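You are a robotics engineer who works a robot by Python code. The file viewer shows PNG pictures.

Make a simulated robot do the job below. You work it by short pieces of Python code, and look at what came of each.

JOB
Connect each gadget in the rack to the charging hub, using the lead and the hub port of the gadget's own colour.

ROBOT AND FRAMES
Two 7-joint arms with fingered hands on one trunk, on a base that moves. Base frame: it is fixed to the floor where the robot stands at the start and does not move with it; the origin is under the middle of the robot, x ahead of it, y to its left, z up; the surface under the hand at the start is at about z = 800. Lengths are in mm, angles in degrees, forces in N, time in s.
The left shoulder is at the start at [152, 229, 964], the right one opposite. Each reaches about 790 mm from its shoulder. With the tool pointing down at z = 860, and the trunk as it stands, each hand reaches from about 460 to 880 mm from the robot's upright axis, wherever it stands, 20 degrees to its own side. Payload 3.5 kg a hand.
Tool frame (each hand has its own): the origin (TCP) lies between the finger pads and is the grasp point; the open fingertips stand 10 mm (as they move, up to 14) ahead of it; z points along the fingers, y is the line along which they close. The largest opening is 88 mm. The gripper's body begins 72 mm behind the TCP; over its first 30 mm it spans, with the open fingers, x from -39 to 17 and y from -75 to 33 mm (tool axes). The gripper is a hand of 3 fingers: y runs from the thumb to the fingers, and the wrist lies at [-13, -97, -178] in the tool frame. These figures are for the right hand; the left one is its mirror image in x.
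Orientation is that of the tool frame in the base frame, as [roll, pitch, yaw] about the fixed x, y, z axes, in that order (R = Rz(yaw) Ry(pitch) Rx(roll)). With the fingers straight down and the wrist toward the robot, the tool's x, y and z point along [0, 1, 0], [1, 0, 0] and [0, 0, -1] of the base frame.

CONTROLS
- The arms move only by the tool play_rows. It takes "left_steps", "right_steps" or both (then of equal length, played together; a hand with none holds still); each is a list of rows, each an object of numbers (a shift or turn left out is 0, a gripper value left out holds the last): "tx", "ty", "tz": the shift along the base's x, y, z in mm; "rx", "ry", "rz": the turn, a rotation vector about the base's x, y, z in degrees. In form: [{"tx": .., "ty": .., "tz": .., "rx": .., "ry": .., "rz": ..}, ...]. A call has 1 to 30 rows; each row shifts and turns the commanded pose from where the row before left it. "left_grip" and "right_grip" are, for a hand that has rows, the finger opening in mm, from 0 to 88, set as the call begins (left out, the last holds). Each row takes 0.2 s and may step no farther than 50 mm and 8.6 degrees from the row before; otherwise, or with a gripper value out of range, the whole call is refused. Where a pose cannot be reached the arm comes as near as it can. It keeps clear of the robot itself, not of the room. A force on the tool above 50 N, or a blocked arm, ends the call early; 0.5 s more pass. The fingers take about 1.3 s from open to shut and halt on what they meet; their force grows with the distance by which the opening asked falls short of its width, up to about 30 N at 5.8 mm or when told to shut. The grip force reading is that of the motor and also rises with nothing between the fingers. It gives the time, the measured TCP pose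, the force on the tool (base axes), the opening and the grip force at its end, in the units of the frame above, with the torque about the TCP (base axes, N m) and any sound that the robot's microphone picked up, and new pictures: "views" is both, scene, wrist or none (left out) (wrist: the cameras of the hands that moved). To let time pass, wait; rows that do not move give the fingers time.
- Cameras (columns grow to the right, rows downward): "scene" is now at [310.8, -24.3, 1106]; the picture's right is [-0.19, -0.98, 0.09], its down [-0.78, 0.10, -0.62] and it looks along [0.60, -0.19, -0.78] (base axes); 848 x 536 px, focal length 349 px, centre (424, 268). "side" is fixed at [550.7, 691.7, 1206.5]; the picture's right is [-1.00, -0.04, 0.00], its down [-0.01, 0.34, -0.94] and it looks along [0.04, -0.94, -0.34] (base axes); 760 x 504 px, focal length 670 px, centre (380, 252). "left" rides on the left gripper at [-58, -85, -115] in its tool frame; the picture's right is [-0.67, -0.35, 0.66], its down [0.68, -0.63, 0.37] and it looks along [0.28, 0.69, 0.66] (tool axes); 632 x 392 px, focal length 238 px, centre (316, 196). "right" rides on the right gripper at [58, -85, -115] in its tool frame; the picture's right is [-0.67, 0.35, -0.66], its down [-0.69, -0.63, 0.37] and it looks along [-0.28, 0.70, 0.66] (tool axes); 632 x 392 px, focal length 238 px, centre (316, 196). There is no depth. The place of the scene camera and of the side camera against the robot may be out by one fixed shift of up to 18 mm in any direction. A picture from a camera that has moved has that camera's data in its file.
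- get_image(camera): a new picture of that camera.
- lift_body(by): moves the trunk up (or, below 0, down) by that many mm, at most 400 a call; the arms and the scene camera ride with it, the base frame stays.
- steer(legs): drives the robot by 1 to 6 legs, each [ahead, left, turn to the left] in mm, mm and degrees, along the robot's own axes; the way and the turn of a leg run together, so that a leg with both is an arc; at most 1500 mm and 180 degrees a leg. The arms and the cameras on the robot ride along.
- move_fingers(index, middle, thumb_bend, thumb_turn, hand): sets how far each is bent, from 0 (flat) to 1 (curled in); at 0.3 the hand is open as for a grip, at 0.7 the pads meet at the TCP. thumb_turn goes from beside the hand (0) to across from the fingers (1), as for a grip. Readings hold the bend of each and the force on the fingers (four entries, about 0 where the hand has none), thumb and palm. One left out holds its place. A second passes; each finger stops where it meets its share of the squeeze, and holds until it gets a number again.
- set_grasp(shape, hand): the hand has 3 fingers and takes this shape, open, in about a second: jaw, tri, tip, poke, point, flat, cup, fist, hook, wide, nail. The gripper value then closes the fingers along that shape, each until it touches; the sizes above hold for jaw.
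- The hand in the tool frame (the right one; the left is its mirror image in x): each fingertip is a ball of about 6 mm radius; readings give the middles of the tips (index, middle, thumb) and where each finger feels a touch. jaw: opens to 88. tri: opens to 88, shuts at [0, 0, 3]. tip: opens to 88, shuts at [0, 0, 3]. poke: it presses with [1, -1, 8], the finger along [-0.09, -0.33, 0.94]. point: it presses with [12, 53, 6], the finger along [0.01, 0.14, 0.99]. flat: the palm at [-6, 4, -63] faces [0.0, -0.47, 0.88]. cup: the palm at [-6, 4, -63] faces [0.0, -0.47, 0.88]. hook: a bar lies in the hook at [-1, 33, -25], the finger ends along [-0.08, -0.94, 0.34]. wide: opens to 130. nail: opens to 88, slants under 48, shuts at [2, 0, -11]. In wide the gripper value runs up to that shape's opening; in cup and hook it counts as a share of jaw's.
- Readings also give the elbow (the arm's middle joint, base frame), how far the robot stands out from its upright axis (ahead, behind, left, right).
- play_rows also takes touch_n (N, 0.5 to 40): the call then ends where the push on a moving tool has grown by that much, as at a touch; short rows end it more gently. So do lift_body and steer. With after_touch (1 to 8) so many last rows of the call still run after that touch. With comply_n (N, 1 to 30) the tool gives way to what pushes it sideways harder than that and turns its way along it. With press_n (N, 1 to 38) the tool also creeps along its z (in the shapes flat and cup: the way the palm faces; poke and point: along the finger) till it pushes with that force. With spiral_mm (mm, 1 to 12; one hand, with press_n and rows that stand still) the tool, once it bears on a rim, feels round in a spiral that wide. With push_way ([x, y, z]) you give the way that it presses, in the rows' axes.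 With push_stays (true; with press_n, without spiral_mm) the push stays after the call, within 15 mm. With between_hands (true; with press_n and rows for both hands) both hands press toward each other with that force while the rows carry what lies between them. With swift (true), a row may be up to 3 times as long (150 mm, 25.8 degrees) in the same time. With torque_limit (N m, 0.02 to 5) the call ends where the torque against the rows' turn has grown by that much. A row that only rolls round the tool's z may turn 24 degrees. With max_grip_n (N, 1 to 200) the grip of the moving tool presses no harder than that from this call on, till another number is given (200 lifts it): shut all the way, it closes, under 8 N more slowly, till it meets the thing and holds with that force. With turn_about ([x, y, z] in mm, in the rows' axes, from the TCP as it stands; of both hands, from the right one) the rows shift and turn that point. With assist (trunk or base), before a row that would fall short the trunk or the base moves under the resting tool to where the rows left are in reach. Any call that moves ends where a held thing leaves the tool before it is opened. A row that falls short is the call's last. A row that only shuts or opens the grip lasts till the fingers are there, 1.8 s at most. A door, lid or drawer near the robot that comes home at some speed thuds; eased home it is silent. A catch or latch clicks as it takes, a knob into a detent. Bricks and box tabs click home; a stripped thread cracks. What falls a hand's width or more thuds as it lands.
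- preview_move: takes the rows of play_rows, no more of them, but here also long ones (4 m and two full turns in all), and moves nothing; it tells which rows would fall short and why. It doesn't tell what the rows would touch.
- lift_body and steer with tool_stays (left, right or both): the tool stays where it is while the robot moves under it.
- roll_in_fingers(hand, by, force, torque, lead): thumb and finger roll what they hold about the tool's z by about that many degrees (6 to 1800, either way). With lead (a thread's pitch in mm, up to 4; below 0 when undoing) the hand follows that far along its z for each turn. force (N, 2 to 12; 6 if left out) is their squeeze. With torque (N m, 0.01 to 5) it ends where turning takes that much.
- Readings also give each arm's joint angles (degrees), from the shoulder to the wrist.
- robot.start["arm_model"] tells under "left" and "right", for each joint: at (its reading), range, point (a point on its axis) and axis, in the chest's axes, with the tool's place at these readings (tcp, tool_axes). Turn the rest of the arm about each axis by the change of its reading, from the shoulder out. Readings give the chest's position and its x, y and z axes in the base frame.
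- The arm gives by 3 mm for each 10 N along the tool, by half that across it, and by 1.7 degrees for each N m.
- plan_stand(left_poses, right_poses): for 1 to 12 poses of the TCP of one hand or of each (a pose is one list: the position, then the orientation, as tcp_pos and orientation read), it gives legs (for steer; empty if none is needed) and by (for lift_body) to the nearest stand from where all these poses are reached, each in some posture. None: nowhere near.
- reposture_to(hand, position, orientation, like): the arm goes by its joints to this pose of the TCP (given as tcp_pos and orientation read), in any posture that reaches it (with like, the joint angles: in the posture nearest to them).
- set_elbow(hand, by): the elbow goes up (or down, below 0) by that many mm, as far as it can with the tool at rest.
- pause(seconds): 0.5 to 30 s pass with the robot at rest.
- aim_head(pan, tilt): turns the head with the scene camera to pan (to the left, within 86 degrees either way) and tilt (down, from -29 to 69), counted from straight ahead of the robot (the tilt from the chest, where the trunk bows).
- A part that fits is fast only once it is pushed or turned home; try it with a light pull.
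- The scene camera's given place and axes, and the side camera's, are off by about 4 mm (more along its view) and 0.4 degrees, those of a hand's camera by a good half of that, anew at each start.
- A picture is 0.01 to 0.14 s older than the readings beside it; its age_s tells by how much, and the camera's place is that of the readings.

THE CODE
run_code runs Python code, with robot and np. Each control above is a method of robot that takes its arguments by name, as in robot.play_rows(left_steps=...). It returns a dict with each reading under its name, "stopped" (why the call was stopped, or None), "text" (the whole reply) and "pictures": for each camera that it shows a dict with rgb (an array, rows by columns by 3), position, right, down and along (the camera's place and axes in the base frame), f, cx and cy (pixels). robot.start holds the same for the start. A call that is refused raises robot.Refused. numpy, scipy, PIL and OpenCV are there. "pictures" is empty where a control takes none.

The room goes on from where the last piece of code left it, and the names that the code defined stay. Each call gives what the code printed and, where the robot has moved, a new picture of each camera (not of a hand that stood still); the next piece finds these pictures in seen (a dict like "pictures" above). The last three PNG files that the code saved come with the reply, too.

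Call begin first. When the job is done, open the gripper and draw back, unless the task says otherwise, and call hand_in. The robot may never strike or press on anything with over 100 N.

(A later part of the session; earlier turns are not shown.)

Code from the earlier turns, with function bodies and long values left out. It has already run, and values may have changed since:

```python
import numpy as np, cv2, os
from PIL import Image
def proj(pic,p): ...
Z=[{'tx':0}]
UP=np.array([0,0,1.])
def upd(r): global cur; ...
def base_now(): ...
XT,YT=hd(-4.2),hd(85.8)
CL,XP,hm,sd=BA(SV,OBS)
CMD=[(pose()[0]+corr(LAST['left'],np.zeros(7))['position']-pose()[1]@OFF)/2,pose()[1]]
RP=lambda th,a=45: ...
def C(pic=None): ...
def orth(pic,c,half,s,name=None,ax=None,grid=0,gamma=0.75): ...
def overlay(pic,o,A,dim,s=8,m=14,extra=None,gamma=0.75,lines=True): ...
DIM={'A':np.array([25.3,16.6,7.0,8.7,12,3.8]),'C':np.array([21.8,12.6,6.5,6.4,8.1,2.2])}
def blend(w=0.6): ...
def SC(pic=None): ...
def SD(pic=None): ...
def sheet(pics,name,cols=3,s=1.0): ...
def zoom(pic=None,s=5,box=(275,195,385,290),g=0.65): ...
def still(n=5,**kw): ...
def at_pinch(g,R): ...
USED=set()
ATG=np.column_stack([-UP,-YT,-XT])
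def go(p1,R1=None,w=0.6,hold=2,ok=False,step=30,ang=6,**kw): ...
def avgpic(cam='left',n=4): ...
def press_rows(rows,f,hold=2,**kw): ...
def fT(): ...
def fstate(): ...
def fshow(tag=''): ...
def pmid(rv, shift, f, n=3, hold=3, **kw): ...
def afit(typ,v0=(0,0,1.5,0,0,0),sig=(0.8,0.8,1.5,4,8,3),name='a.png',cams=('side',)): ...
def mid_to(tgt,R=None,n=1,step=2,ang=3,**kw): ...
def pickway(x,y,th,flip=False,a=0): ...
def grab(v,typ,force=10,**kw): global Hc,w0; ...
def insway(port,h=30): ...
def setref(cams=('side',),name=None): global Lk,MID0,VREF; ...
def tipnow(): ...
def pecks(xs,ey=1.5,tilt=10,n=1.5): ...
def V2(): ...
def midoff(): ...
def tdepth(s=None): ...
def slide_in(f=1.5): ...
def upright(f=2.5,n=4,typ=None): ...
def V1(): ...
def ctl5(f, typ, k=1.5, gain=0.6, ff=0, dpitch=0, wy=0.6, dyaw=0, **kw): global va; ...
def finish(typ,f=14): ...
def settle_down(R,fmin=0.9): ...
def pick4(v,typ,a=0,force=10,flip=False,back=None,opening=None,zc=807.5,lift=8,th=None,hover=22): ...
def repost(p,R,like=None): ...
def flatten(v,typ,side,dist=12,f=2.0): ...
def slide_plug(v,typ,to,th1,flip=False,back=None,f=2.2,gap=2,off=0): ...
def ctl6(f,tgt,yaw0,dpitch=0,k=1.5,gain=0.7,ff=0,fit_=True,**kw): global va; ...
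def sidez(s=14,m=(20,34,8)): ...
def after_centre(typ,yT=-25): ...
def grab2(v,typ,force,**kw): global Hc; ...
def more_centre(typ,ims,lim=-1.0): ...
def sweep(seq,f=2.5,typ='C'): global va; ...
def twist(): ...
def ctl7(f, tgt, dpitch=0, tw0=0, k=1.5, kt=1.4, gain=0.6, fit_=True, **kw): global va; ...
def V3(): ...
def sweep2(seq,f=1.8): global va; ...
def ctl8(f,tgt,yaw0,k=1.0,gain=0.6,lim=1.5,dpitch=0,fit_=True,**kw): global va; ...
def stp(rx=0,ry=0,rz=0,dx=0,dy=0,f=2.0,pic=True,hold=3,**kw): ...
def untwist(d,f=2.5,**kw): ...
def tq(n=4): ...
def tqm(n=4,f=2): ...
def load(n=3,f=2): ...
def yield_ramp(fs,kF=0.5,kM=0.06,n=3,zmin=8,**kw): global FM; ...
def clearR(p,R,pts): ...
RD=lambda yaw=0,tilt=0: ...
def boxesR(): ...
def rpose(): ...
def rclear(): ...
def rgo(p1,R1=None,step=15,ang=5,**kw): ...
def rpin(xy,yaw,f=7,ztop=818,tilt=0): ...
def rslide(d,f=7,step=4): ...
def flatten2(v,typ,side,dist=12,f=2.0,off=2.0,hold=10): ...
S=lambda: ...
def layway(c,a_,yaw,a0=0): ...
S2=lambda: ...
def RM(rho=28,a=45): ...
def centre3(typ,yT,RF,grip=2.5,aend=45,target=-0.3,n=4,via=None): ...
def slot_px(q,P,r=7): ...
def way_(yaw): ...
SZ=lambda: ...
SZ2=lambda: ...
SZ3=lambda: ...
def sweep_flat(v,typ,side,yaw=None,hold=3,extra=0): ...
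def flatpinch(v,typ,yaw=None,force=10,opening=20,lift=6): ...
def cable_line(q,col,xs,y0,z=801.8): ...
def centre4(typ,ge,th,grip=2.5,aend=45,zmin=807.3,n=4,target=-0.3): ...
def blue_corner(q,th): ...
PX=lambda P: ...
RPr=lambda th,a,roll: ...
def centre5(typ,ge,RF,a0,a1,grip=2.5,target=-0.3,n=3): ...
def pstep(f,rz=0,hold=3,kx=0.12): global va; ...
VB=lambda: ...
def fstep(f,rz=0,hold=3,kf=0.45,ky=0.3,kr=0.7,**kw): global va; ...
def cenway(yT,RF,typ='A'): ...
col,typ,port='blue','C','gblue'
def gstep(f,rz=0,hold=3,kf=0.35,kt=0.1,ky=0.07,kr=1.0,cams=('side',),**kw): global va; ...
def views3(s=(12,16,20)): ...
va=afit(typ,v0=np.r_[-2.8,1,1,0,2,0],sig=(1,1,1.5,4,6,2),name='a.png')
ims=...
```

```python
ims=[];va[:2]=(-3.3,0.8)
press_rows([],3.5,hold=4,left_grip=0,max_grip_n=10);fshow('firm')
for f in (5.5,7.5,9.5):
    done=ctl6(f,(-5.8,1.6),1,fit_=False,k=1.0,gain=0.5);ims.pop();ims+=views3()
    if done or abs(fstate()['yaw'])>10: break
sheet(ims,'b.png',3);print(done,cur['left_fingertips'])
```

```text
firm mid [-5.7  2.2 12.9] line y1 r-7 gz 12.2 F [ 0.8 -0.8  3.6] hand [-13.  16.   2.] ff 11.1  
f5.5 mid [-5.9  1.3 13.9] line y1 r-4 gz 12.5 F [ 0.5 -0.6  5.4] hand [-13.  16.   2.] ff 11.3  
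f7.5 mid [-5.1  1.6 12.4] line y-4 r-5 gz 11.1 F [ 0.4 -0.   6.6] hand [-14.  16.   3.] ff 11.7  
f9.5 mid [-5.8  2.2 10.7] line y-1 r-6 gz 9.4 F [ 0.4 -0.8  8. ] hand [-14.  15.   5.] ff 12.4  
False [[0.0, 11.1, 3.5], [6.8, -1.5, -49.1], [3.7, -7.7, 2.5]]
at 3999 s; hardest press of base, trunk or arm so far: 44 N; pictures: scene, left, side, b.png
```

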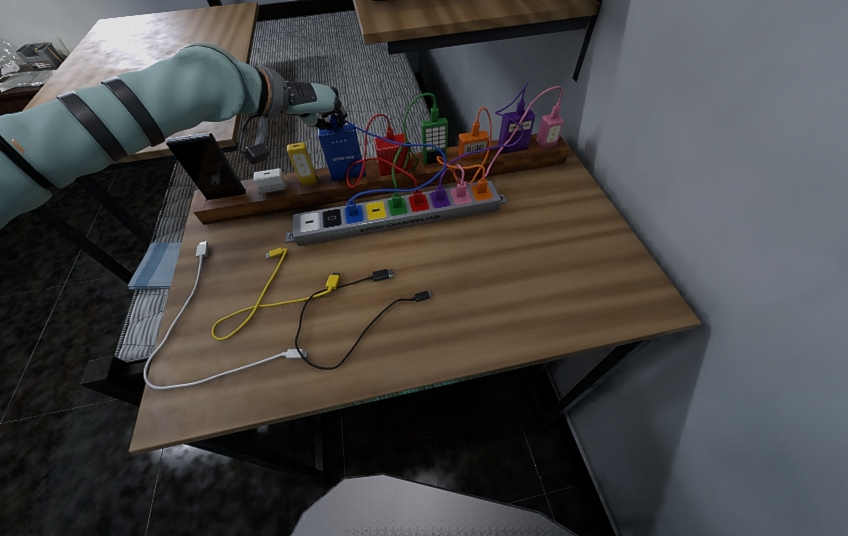

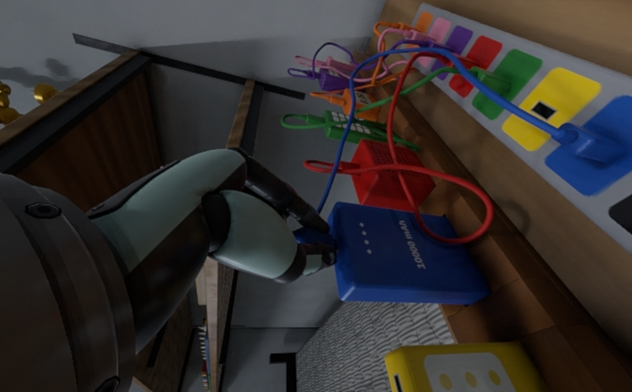

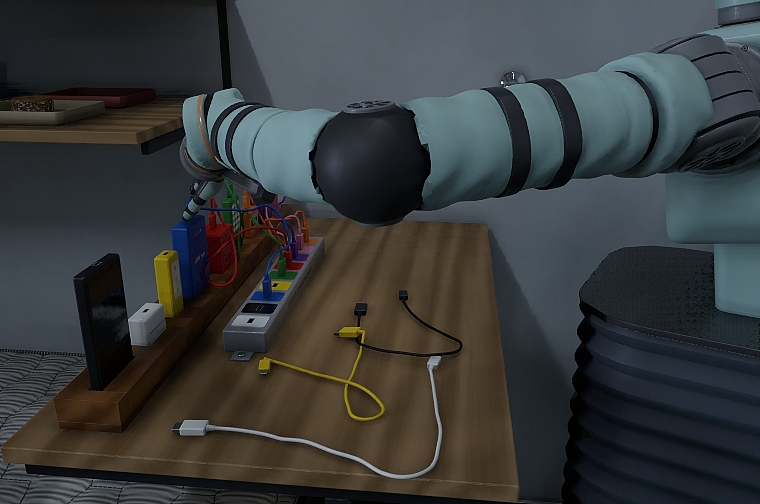

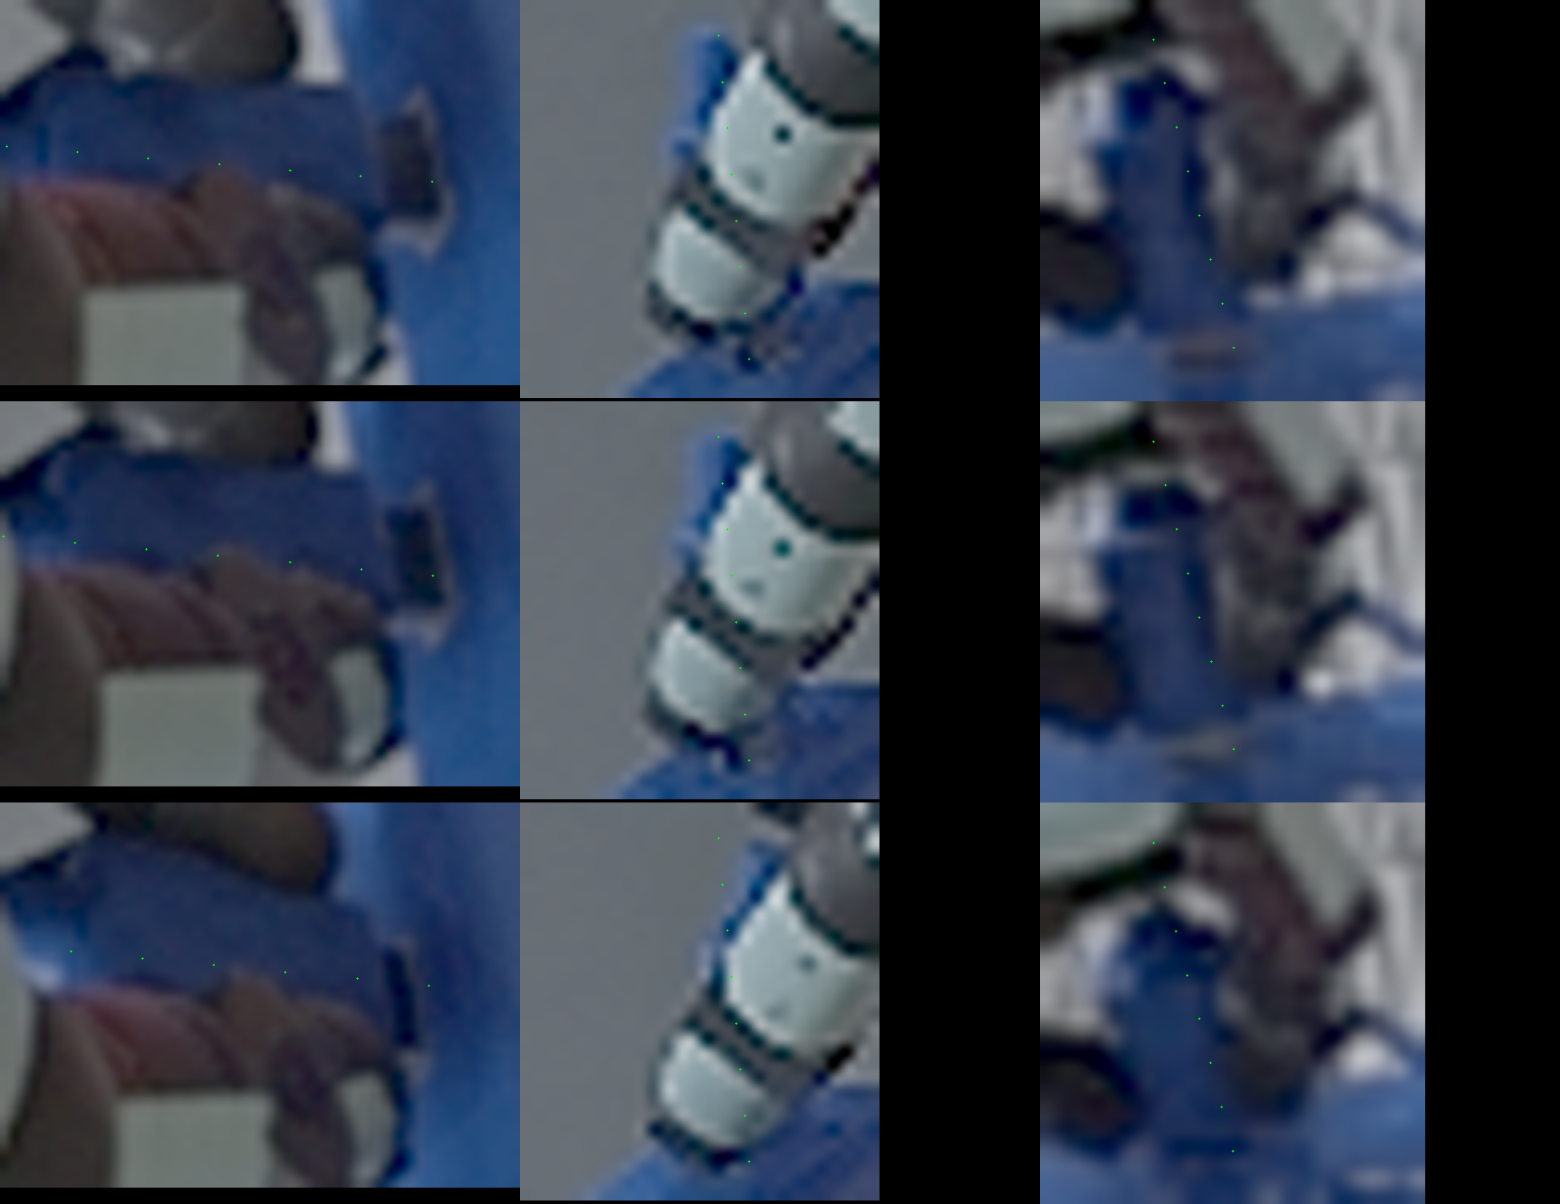

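```python
ims=[];va[:2]=(1,0.8)
stp(f=4,dx=1.4,pic=False)
for i in range(2):
    F=fT();stp(f=3.5,dx=1.4,rx=float(np.clip(F[1],-1,1)),pic=False);ims+=views3()
sheet(ims,'b.png',3);print(cur['left_fingertips'])
```

```text
(0.0,0.0,0.0|1.4,0.0) f4.0 tw 3.7 mid [-3.7  1.8 11.9] line y-1 r-6 gz 10.7 F [ 0.3 -0.5  4.8] hand [-14.  15.   5.] ff 11.3  
(-0.5,0.0,0.0|1.4,0.0) f3.5 tw 3.5 mid [-2.8  1.8 11.7] line y0 r-6 gz 10.3 F [0.1 0.2 4.2] hand [-15.  15.   5.] ff 11.2  
(0.2,0.0,0.0|1.4,0.0) f3.5 tw 3.1 mid [-1.7  3.3 12.8] line y1 r-6 gz 11.8 F [-0.5  0.1  3.4] hand [-15.  15.   5.] ff 11.0  
[[0.0, 11.1, 3.5], [6.8, -1.5, -49.1], [3.1, -9.4, 2.2]]
at 4003 s; hardest press of base, trunk or arm so far: 44 N; pictures: scene, left, side, b.png
```

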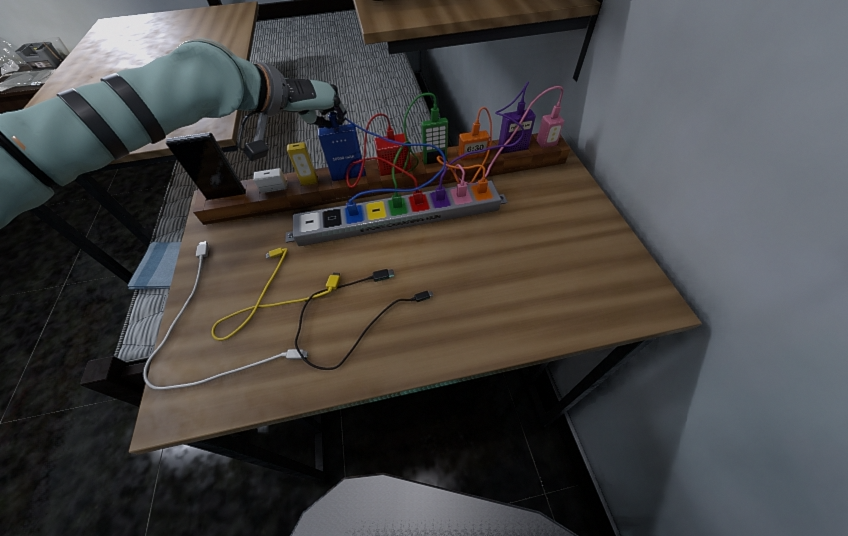

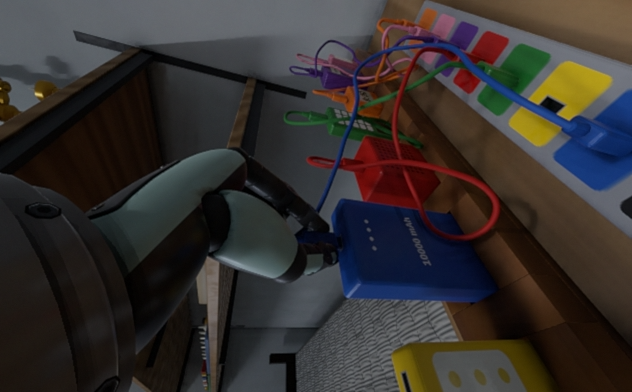

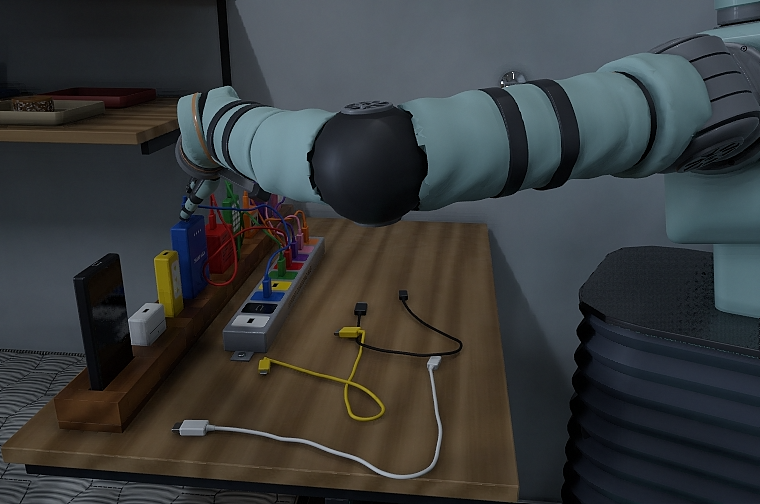

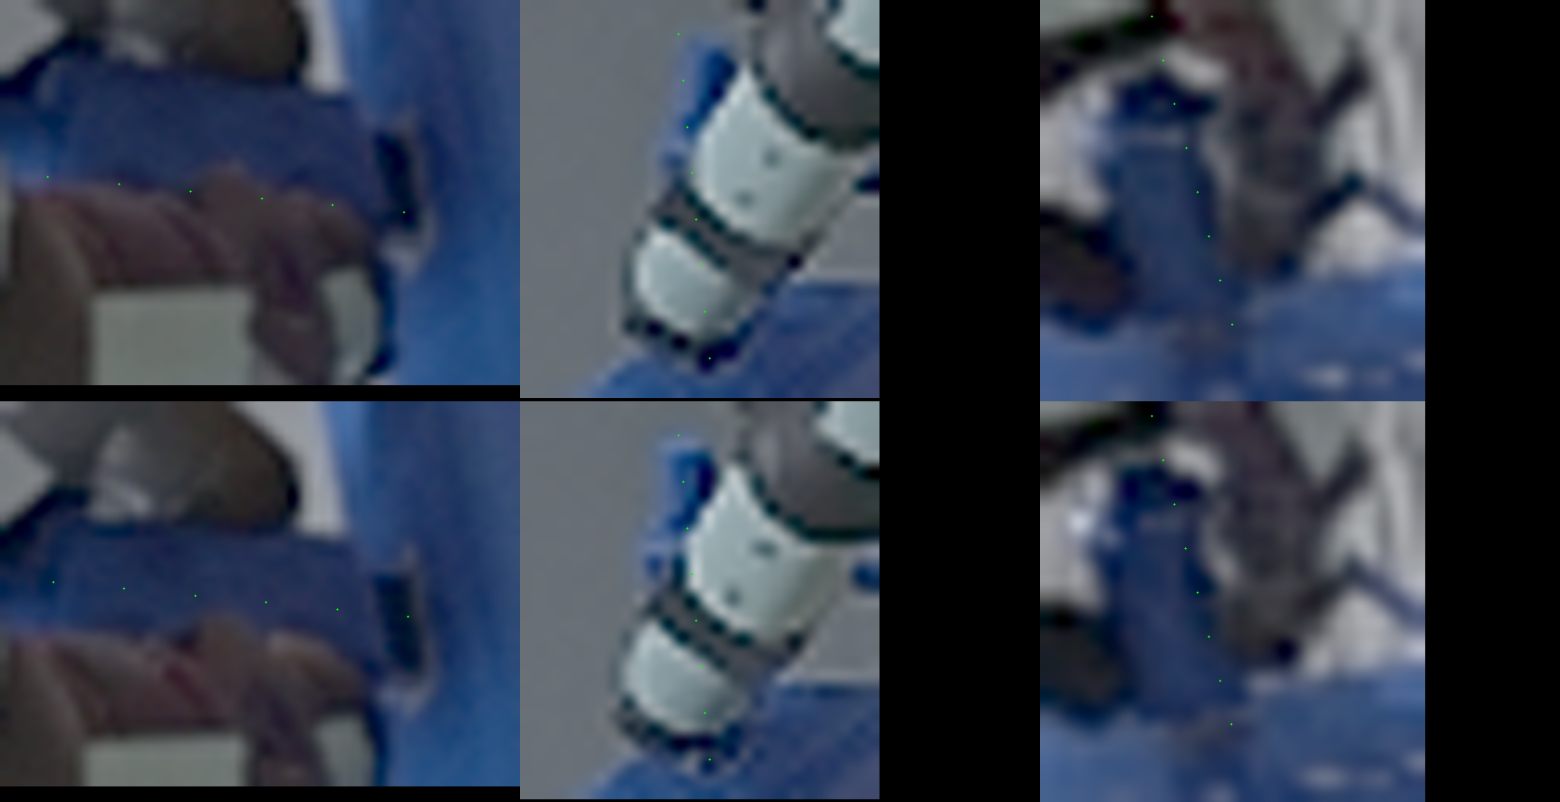

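```python
ims=[]
for f in (6,8.3,10,11.5):
    done=ctl6(f,(-1.5,2.4),0,fit_=False,k=1.0,gain=0.4);ims.pop()
    if f>7: ims+=views3()
    s=fstate()
    if done or abs(s['yaw'])>10 or s['mid'][2]<8: break
sheet(ims,'b.png',3);print(done,cur['left_fingertips'])
```

```text
f6.0 mid [-2.1  1.6 11.6] line y-0 r-5 gz 10.3 F [0.2 0.3 5.3] hand [-14.  15.   5.] ff 11.4  
f8.3 mid [-1.7  2.5 11.4] line y-0 r-3 gz 9.8 F [-0.1 -0.4  7.9] hand [-14.  15.   5.] ff 11.9  
f10.0 mid [-2.3  1.4 10.3] line y-0 r-4 gz 8.7 F [-0.5 -0.2  9.5] hand [-14.  15.   5.] ff 12.0  
f11.5 mid [-1.5  1.2  8.4] line y-0 r-4 gz 6.8 F [-0.9 -0.5 10.8] hand [-15.  15.   5.] ff 12.3  ['heard: snap']
True [[0.0, 11.1, 3.5], [6.8, -1.5, -49.1], [3.6, -7.5, 1.7]]
at 4008 s; hardest press of base, trunk or arm so far: 44 N; pictures: scene, left, side, b.png
```

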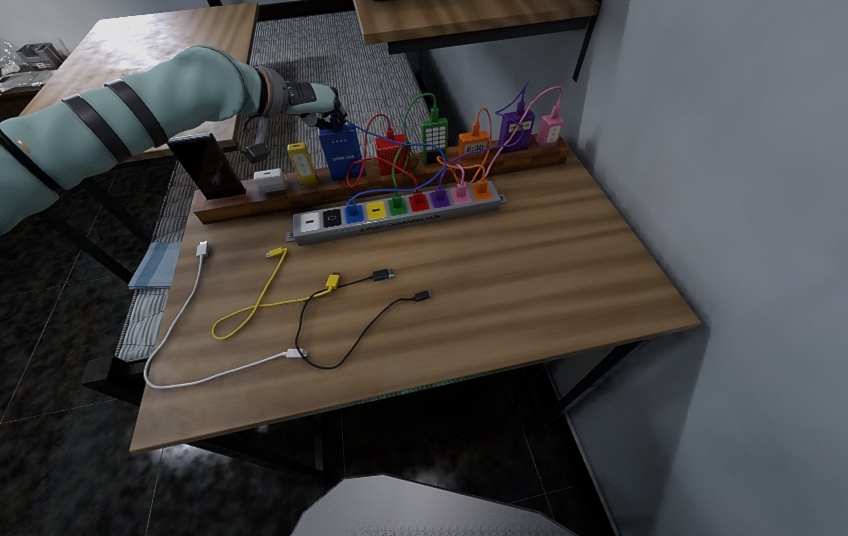

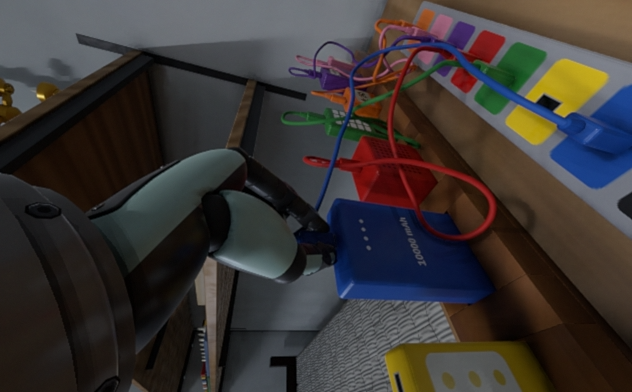

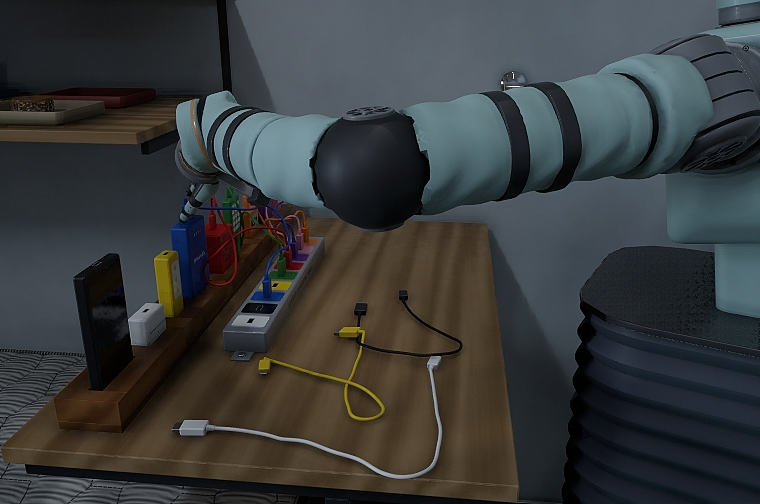

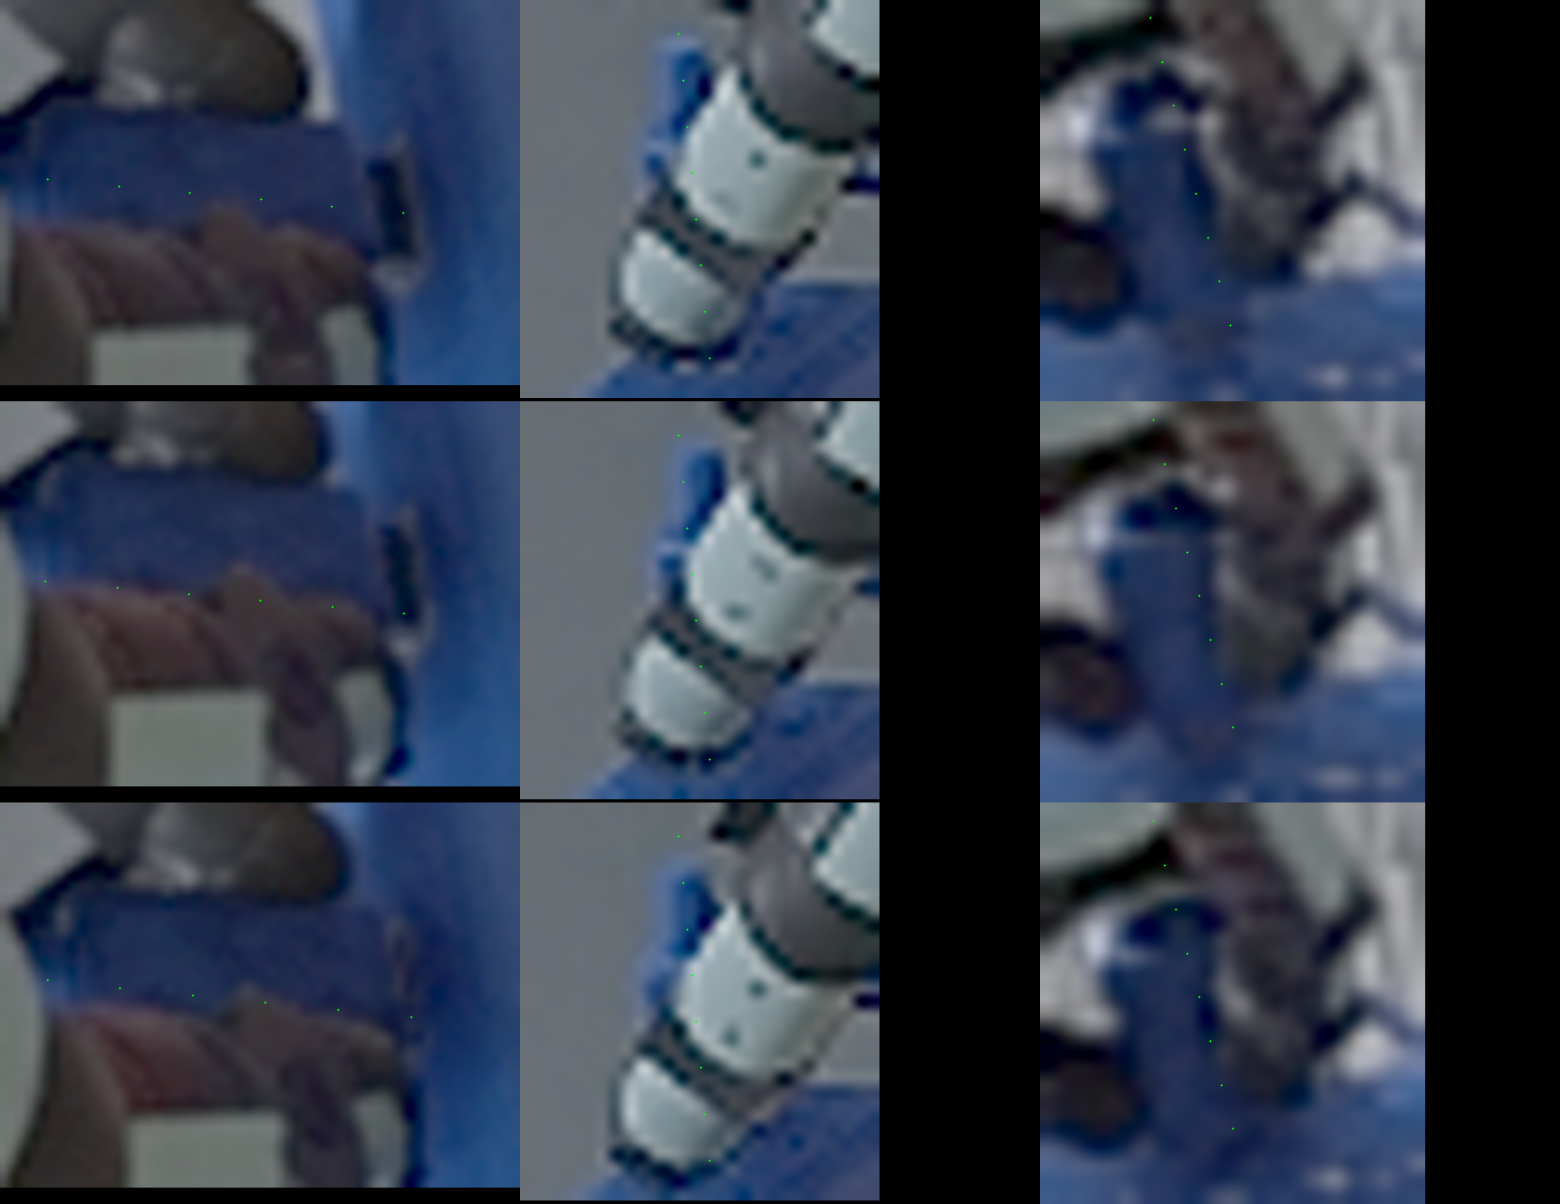

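```python
pmid([0,0,0],[0,0,0],13,n=1,hold=4);fshow('home');ims=views3()
pmid(XT*2,[0,0,0],4,n=1,hold=4)
r=upd(robot.play_rows(left_steps=Z*6,press_n=1,push_way=[0,0,-1],views='wrist'));blend(1.0)
still(6,left_grip=21,max_grip_n=200);blend(0.8);USED.add(port)
go(CMD[0]-CMD[1][:,2]*12+[-3,0,0],step=3);print(fT(),cur['left_finger forces']);ims+=views3()
go(CMD[0]-CMD[1][:,2]*22+[-8,0,0],step=5);print(fT());ims+=views3()
sheet(ims,'b.png',3)
```

```text
home mid [-1.4  1.8  7.9] line y-4 r-2 gz 6.0 F [-1.3 -0.1 11.2] hand [-15.  15.   5.] ff 12.3  
[-0.21  0.09  0.17] [0.0, 0.0, 0.0, 0.1, 0.1, 0.0]
[-0.14  0.13 -0.3 ]
at 4018 s; hardest press of base, trunk or arm so far: 44 N; pictures: scene, left, side, b.png
```

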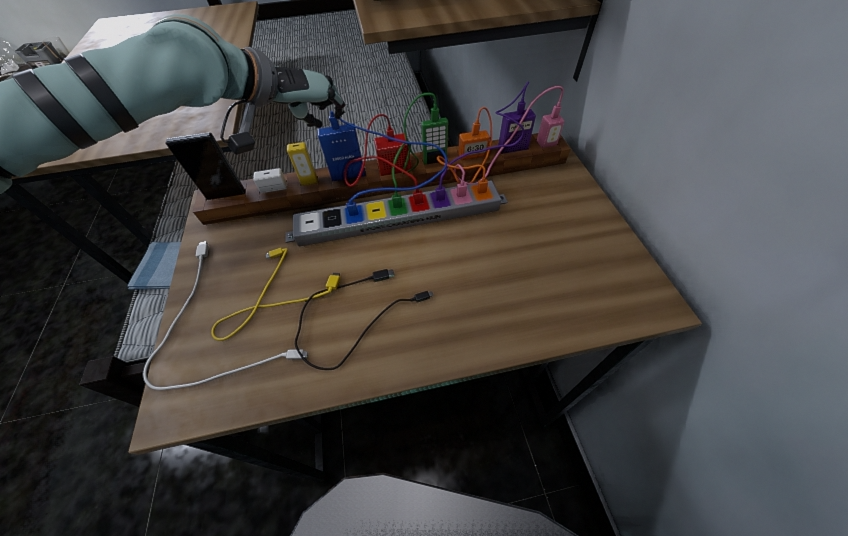

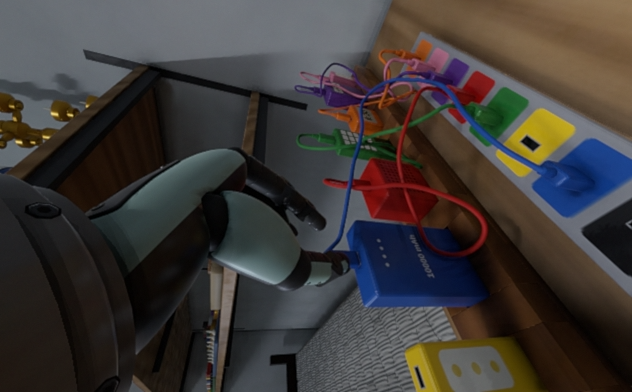

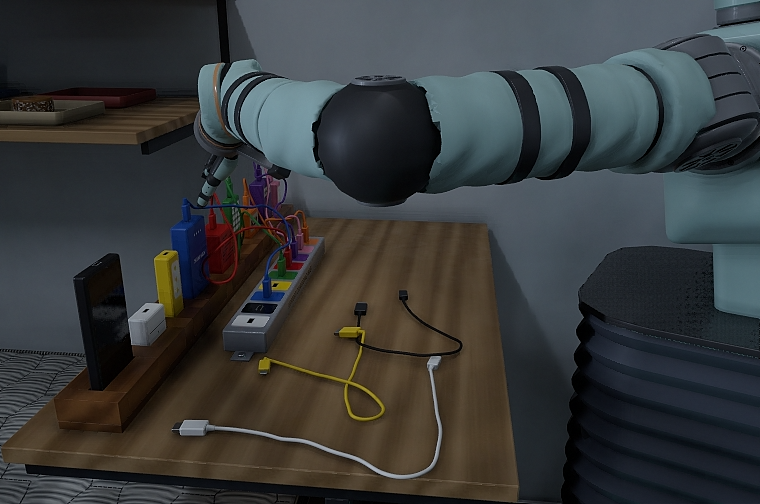

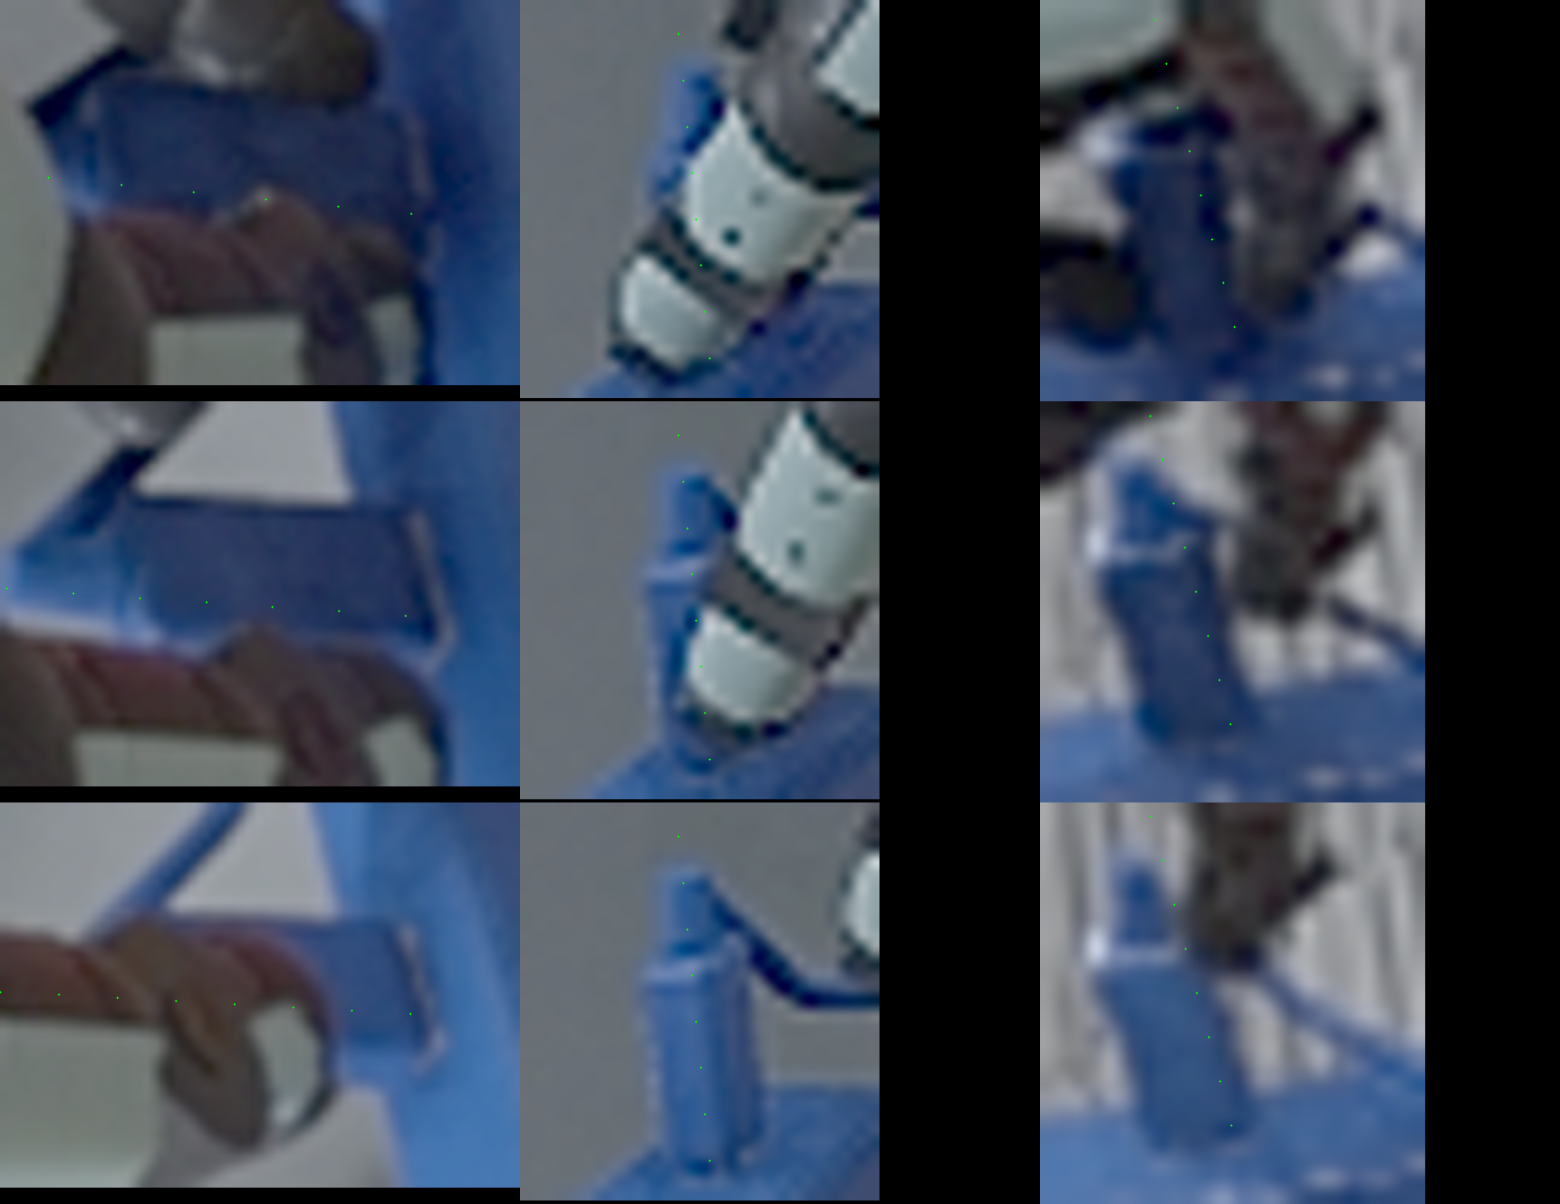

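```python
go(CMD[0]+[-60,0,35],step=12)
s_=SD(avgpic('side',3));sheet([overlay(s_,XP[n]+[1,0,0]*np.array(n=='gblue'),ATG,DIM['C'],s=10,m=12,gamma=0.6) for n in ('gblue','gred','ggreen')],'b.png',3)
go(*at_pinch([700,-250,1010],RP(185,-20)))
sheet([orth(SC(avgpic('scene',2)),np.array([620,-40,801.]),(190,250),2.8,grid=50)],'a.png',1)
```

```text
at 4021 s; hardest press of base, trunk or arm so far: 44 N; pictures: scene, left, side, b.png, a.png
```

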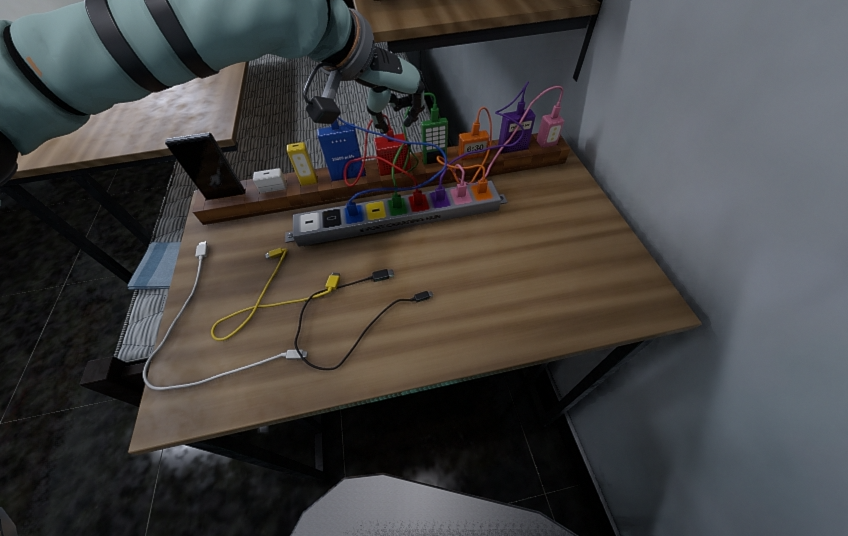

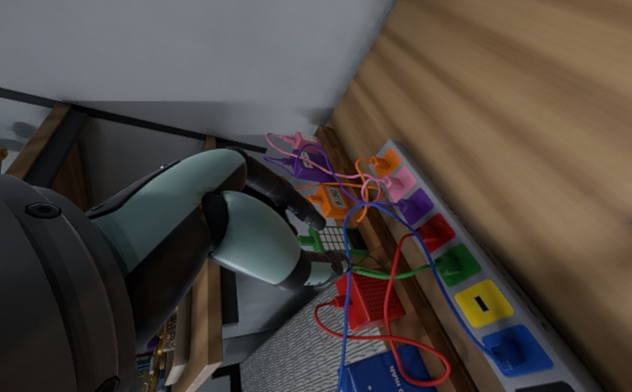

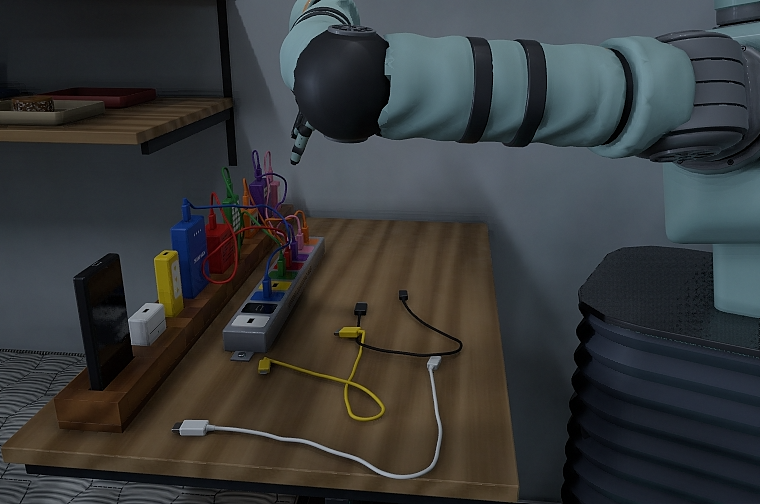

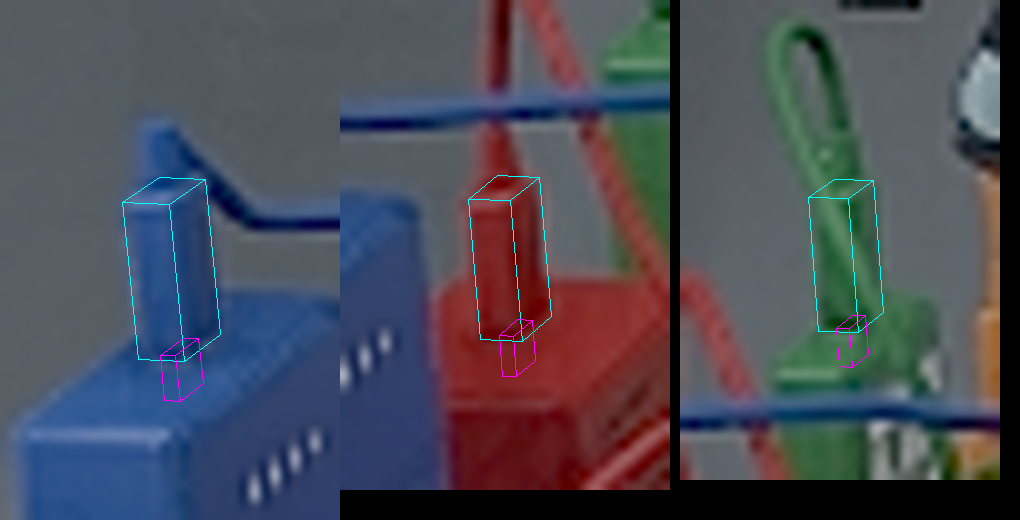

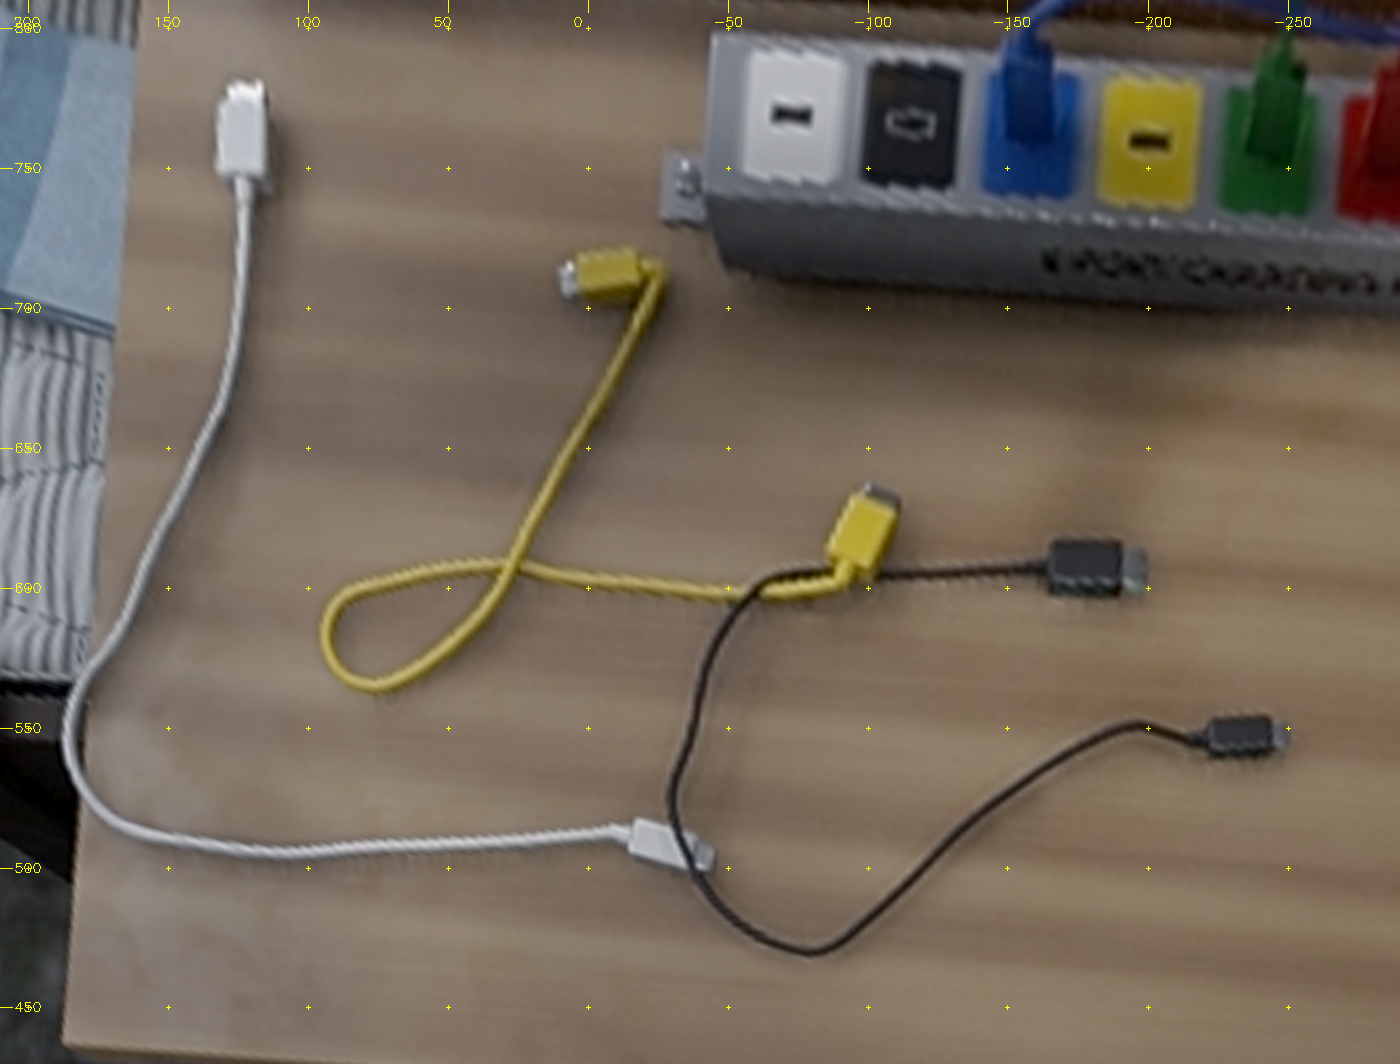

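```python
import inspect
sc=SC(avgpic('scene',3));sd=SD(avgpic('side',3))
im=orth(sc,np.array([640,-60,803.]),(230,280),2.6,'a.png',grid=50)
Image.fromarray(sd['rgb']).resize((1520,1008),Image.BICUBIC).save('b.png')
Image.fromarray(sc['rgb']).resize((1526,965),Image.BICUBIC).save('c.png')
print(base_now(),cur['left_joint angles'])
```

```text
(107.6, -106.8, np.float64(-28.36672714454386)) [85.3, 64.5, -59.7, 102.8, 95.0, -70.4, 17.2]
at 4021 s; hardest press of base, trunk or arm so far: 44 N; pictures: a.png, b.png, c.png
```

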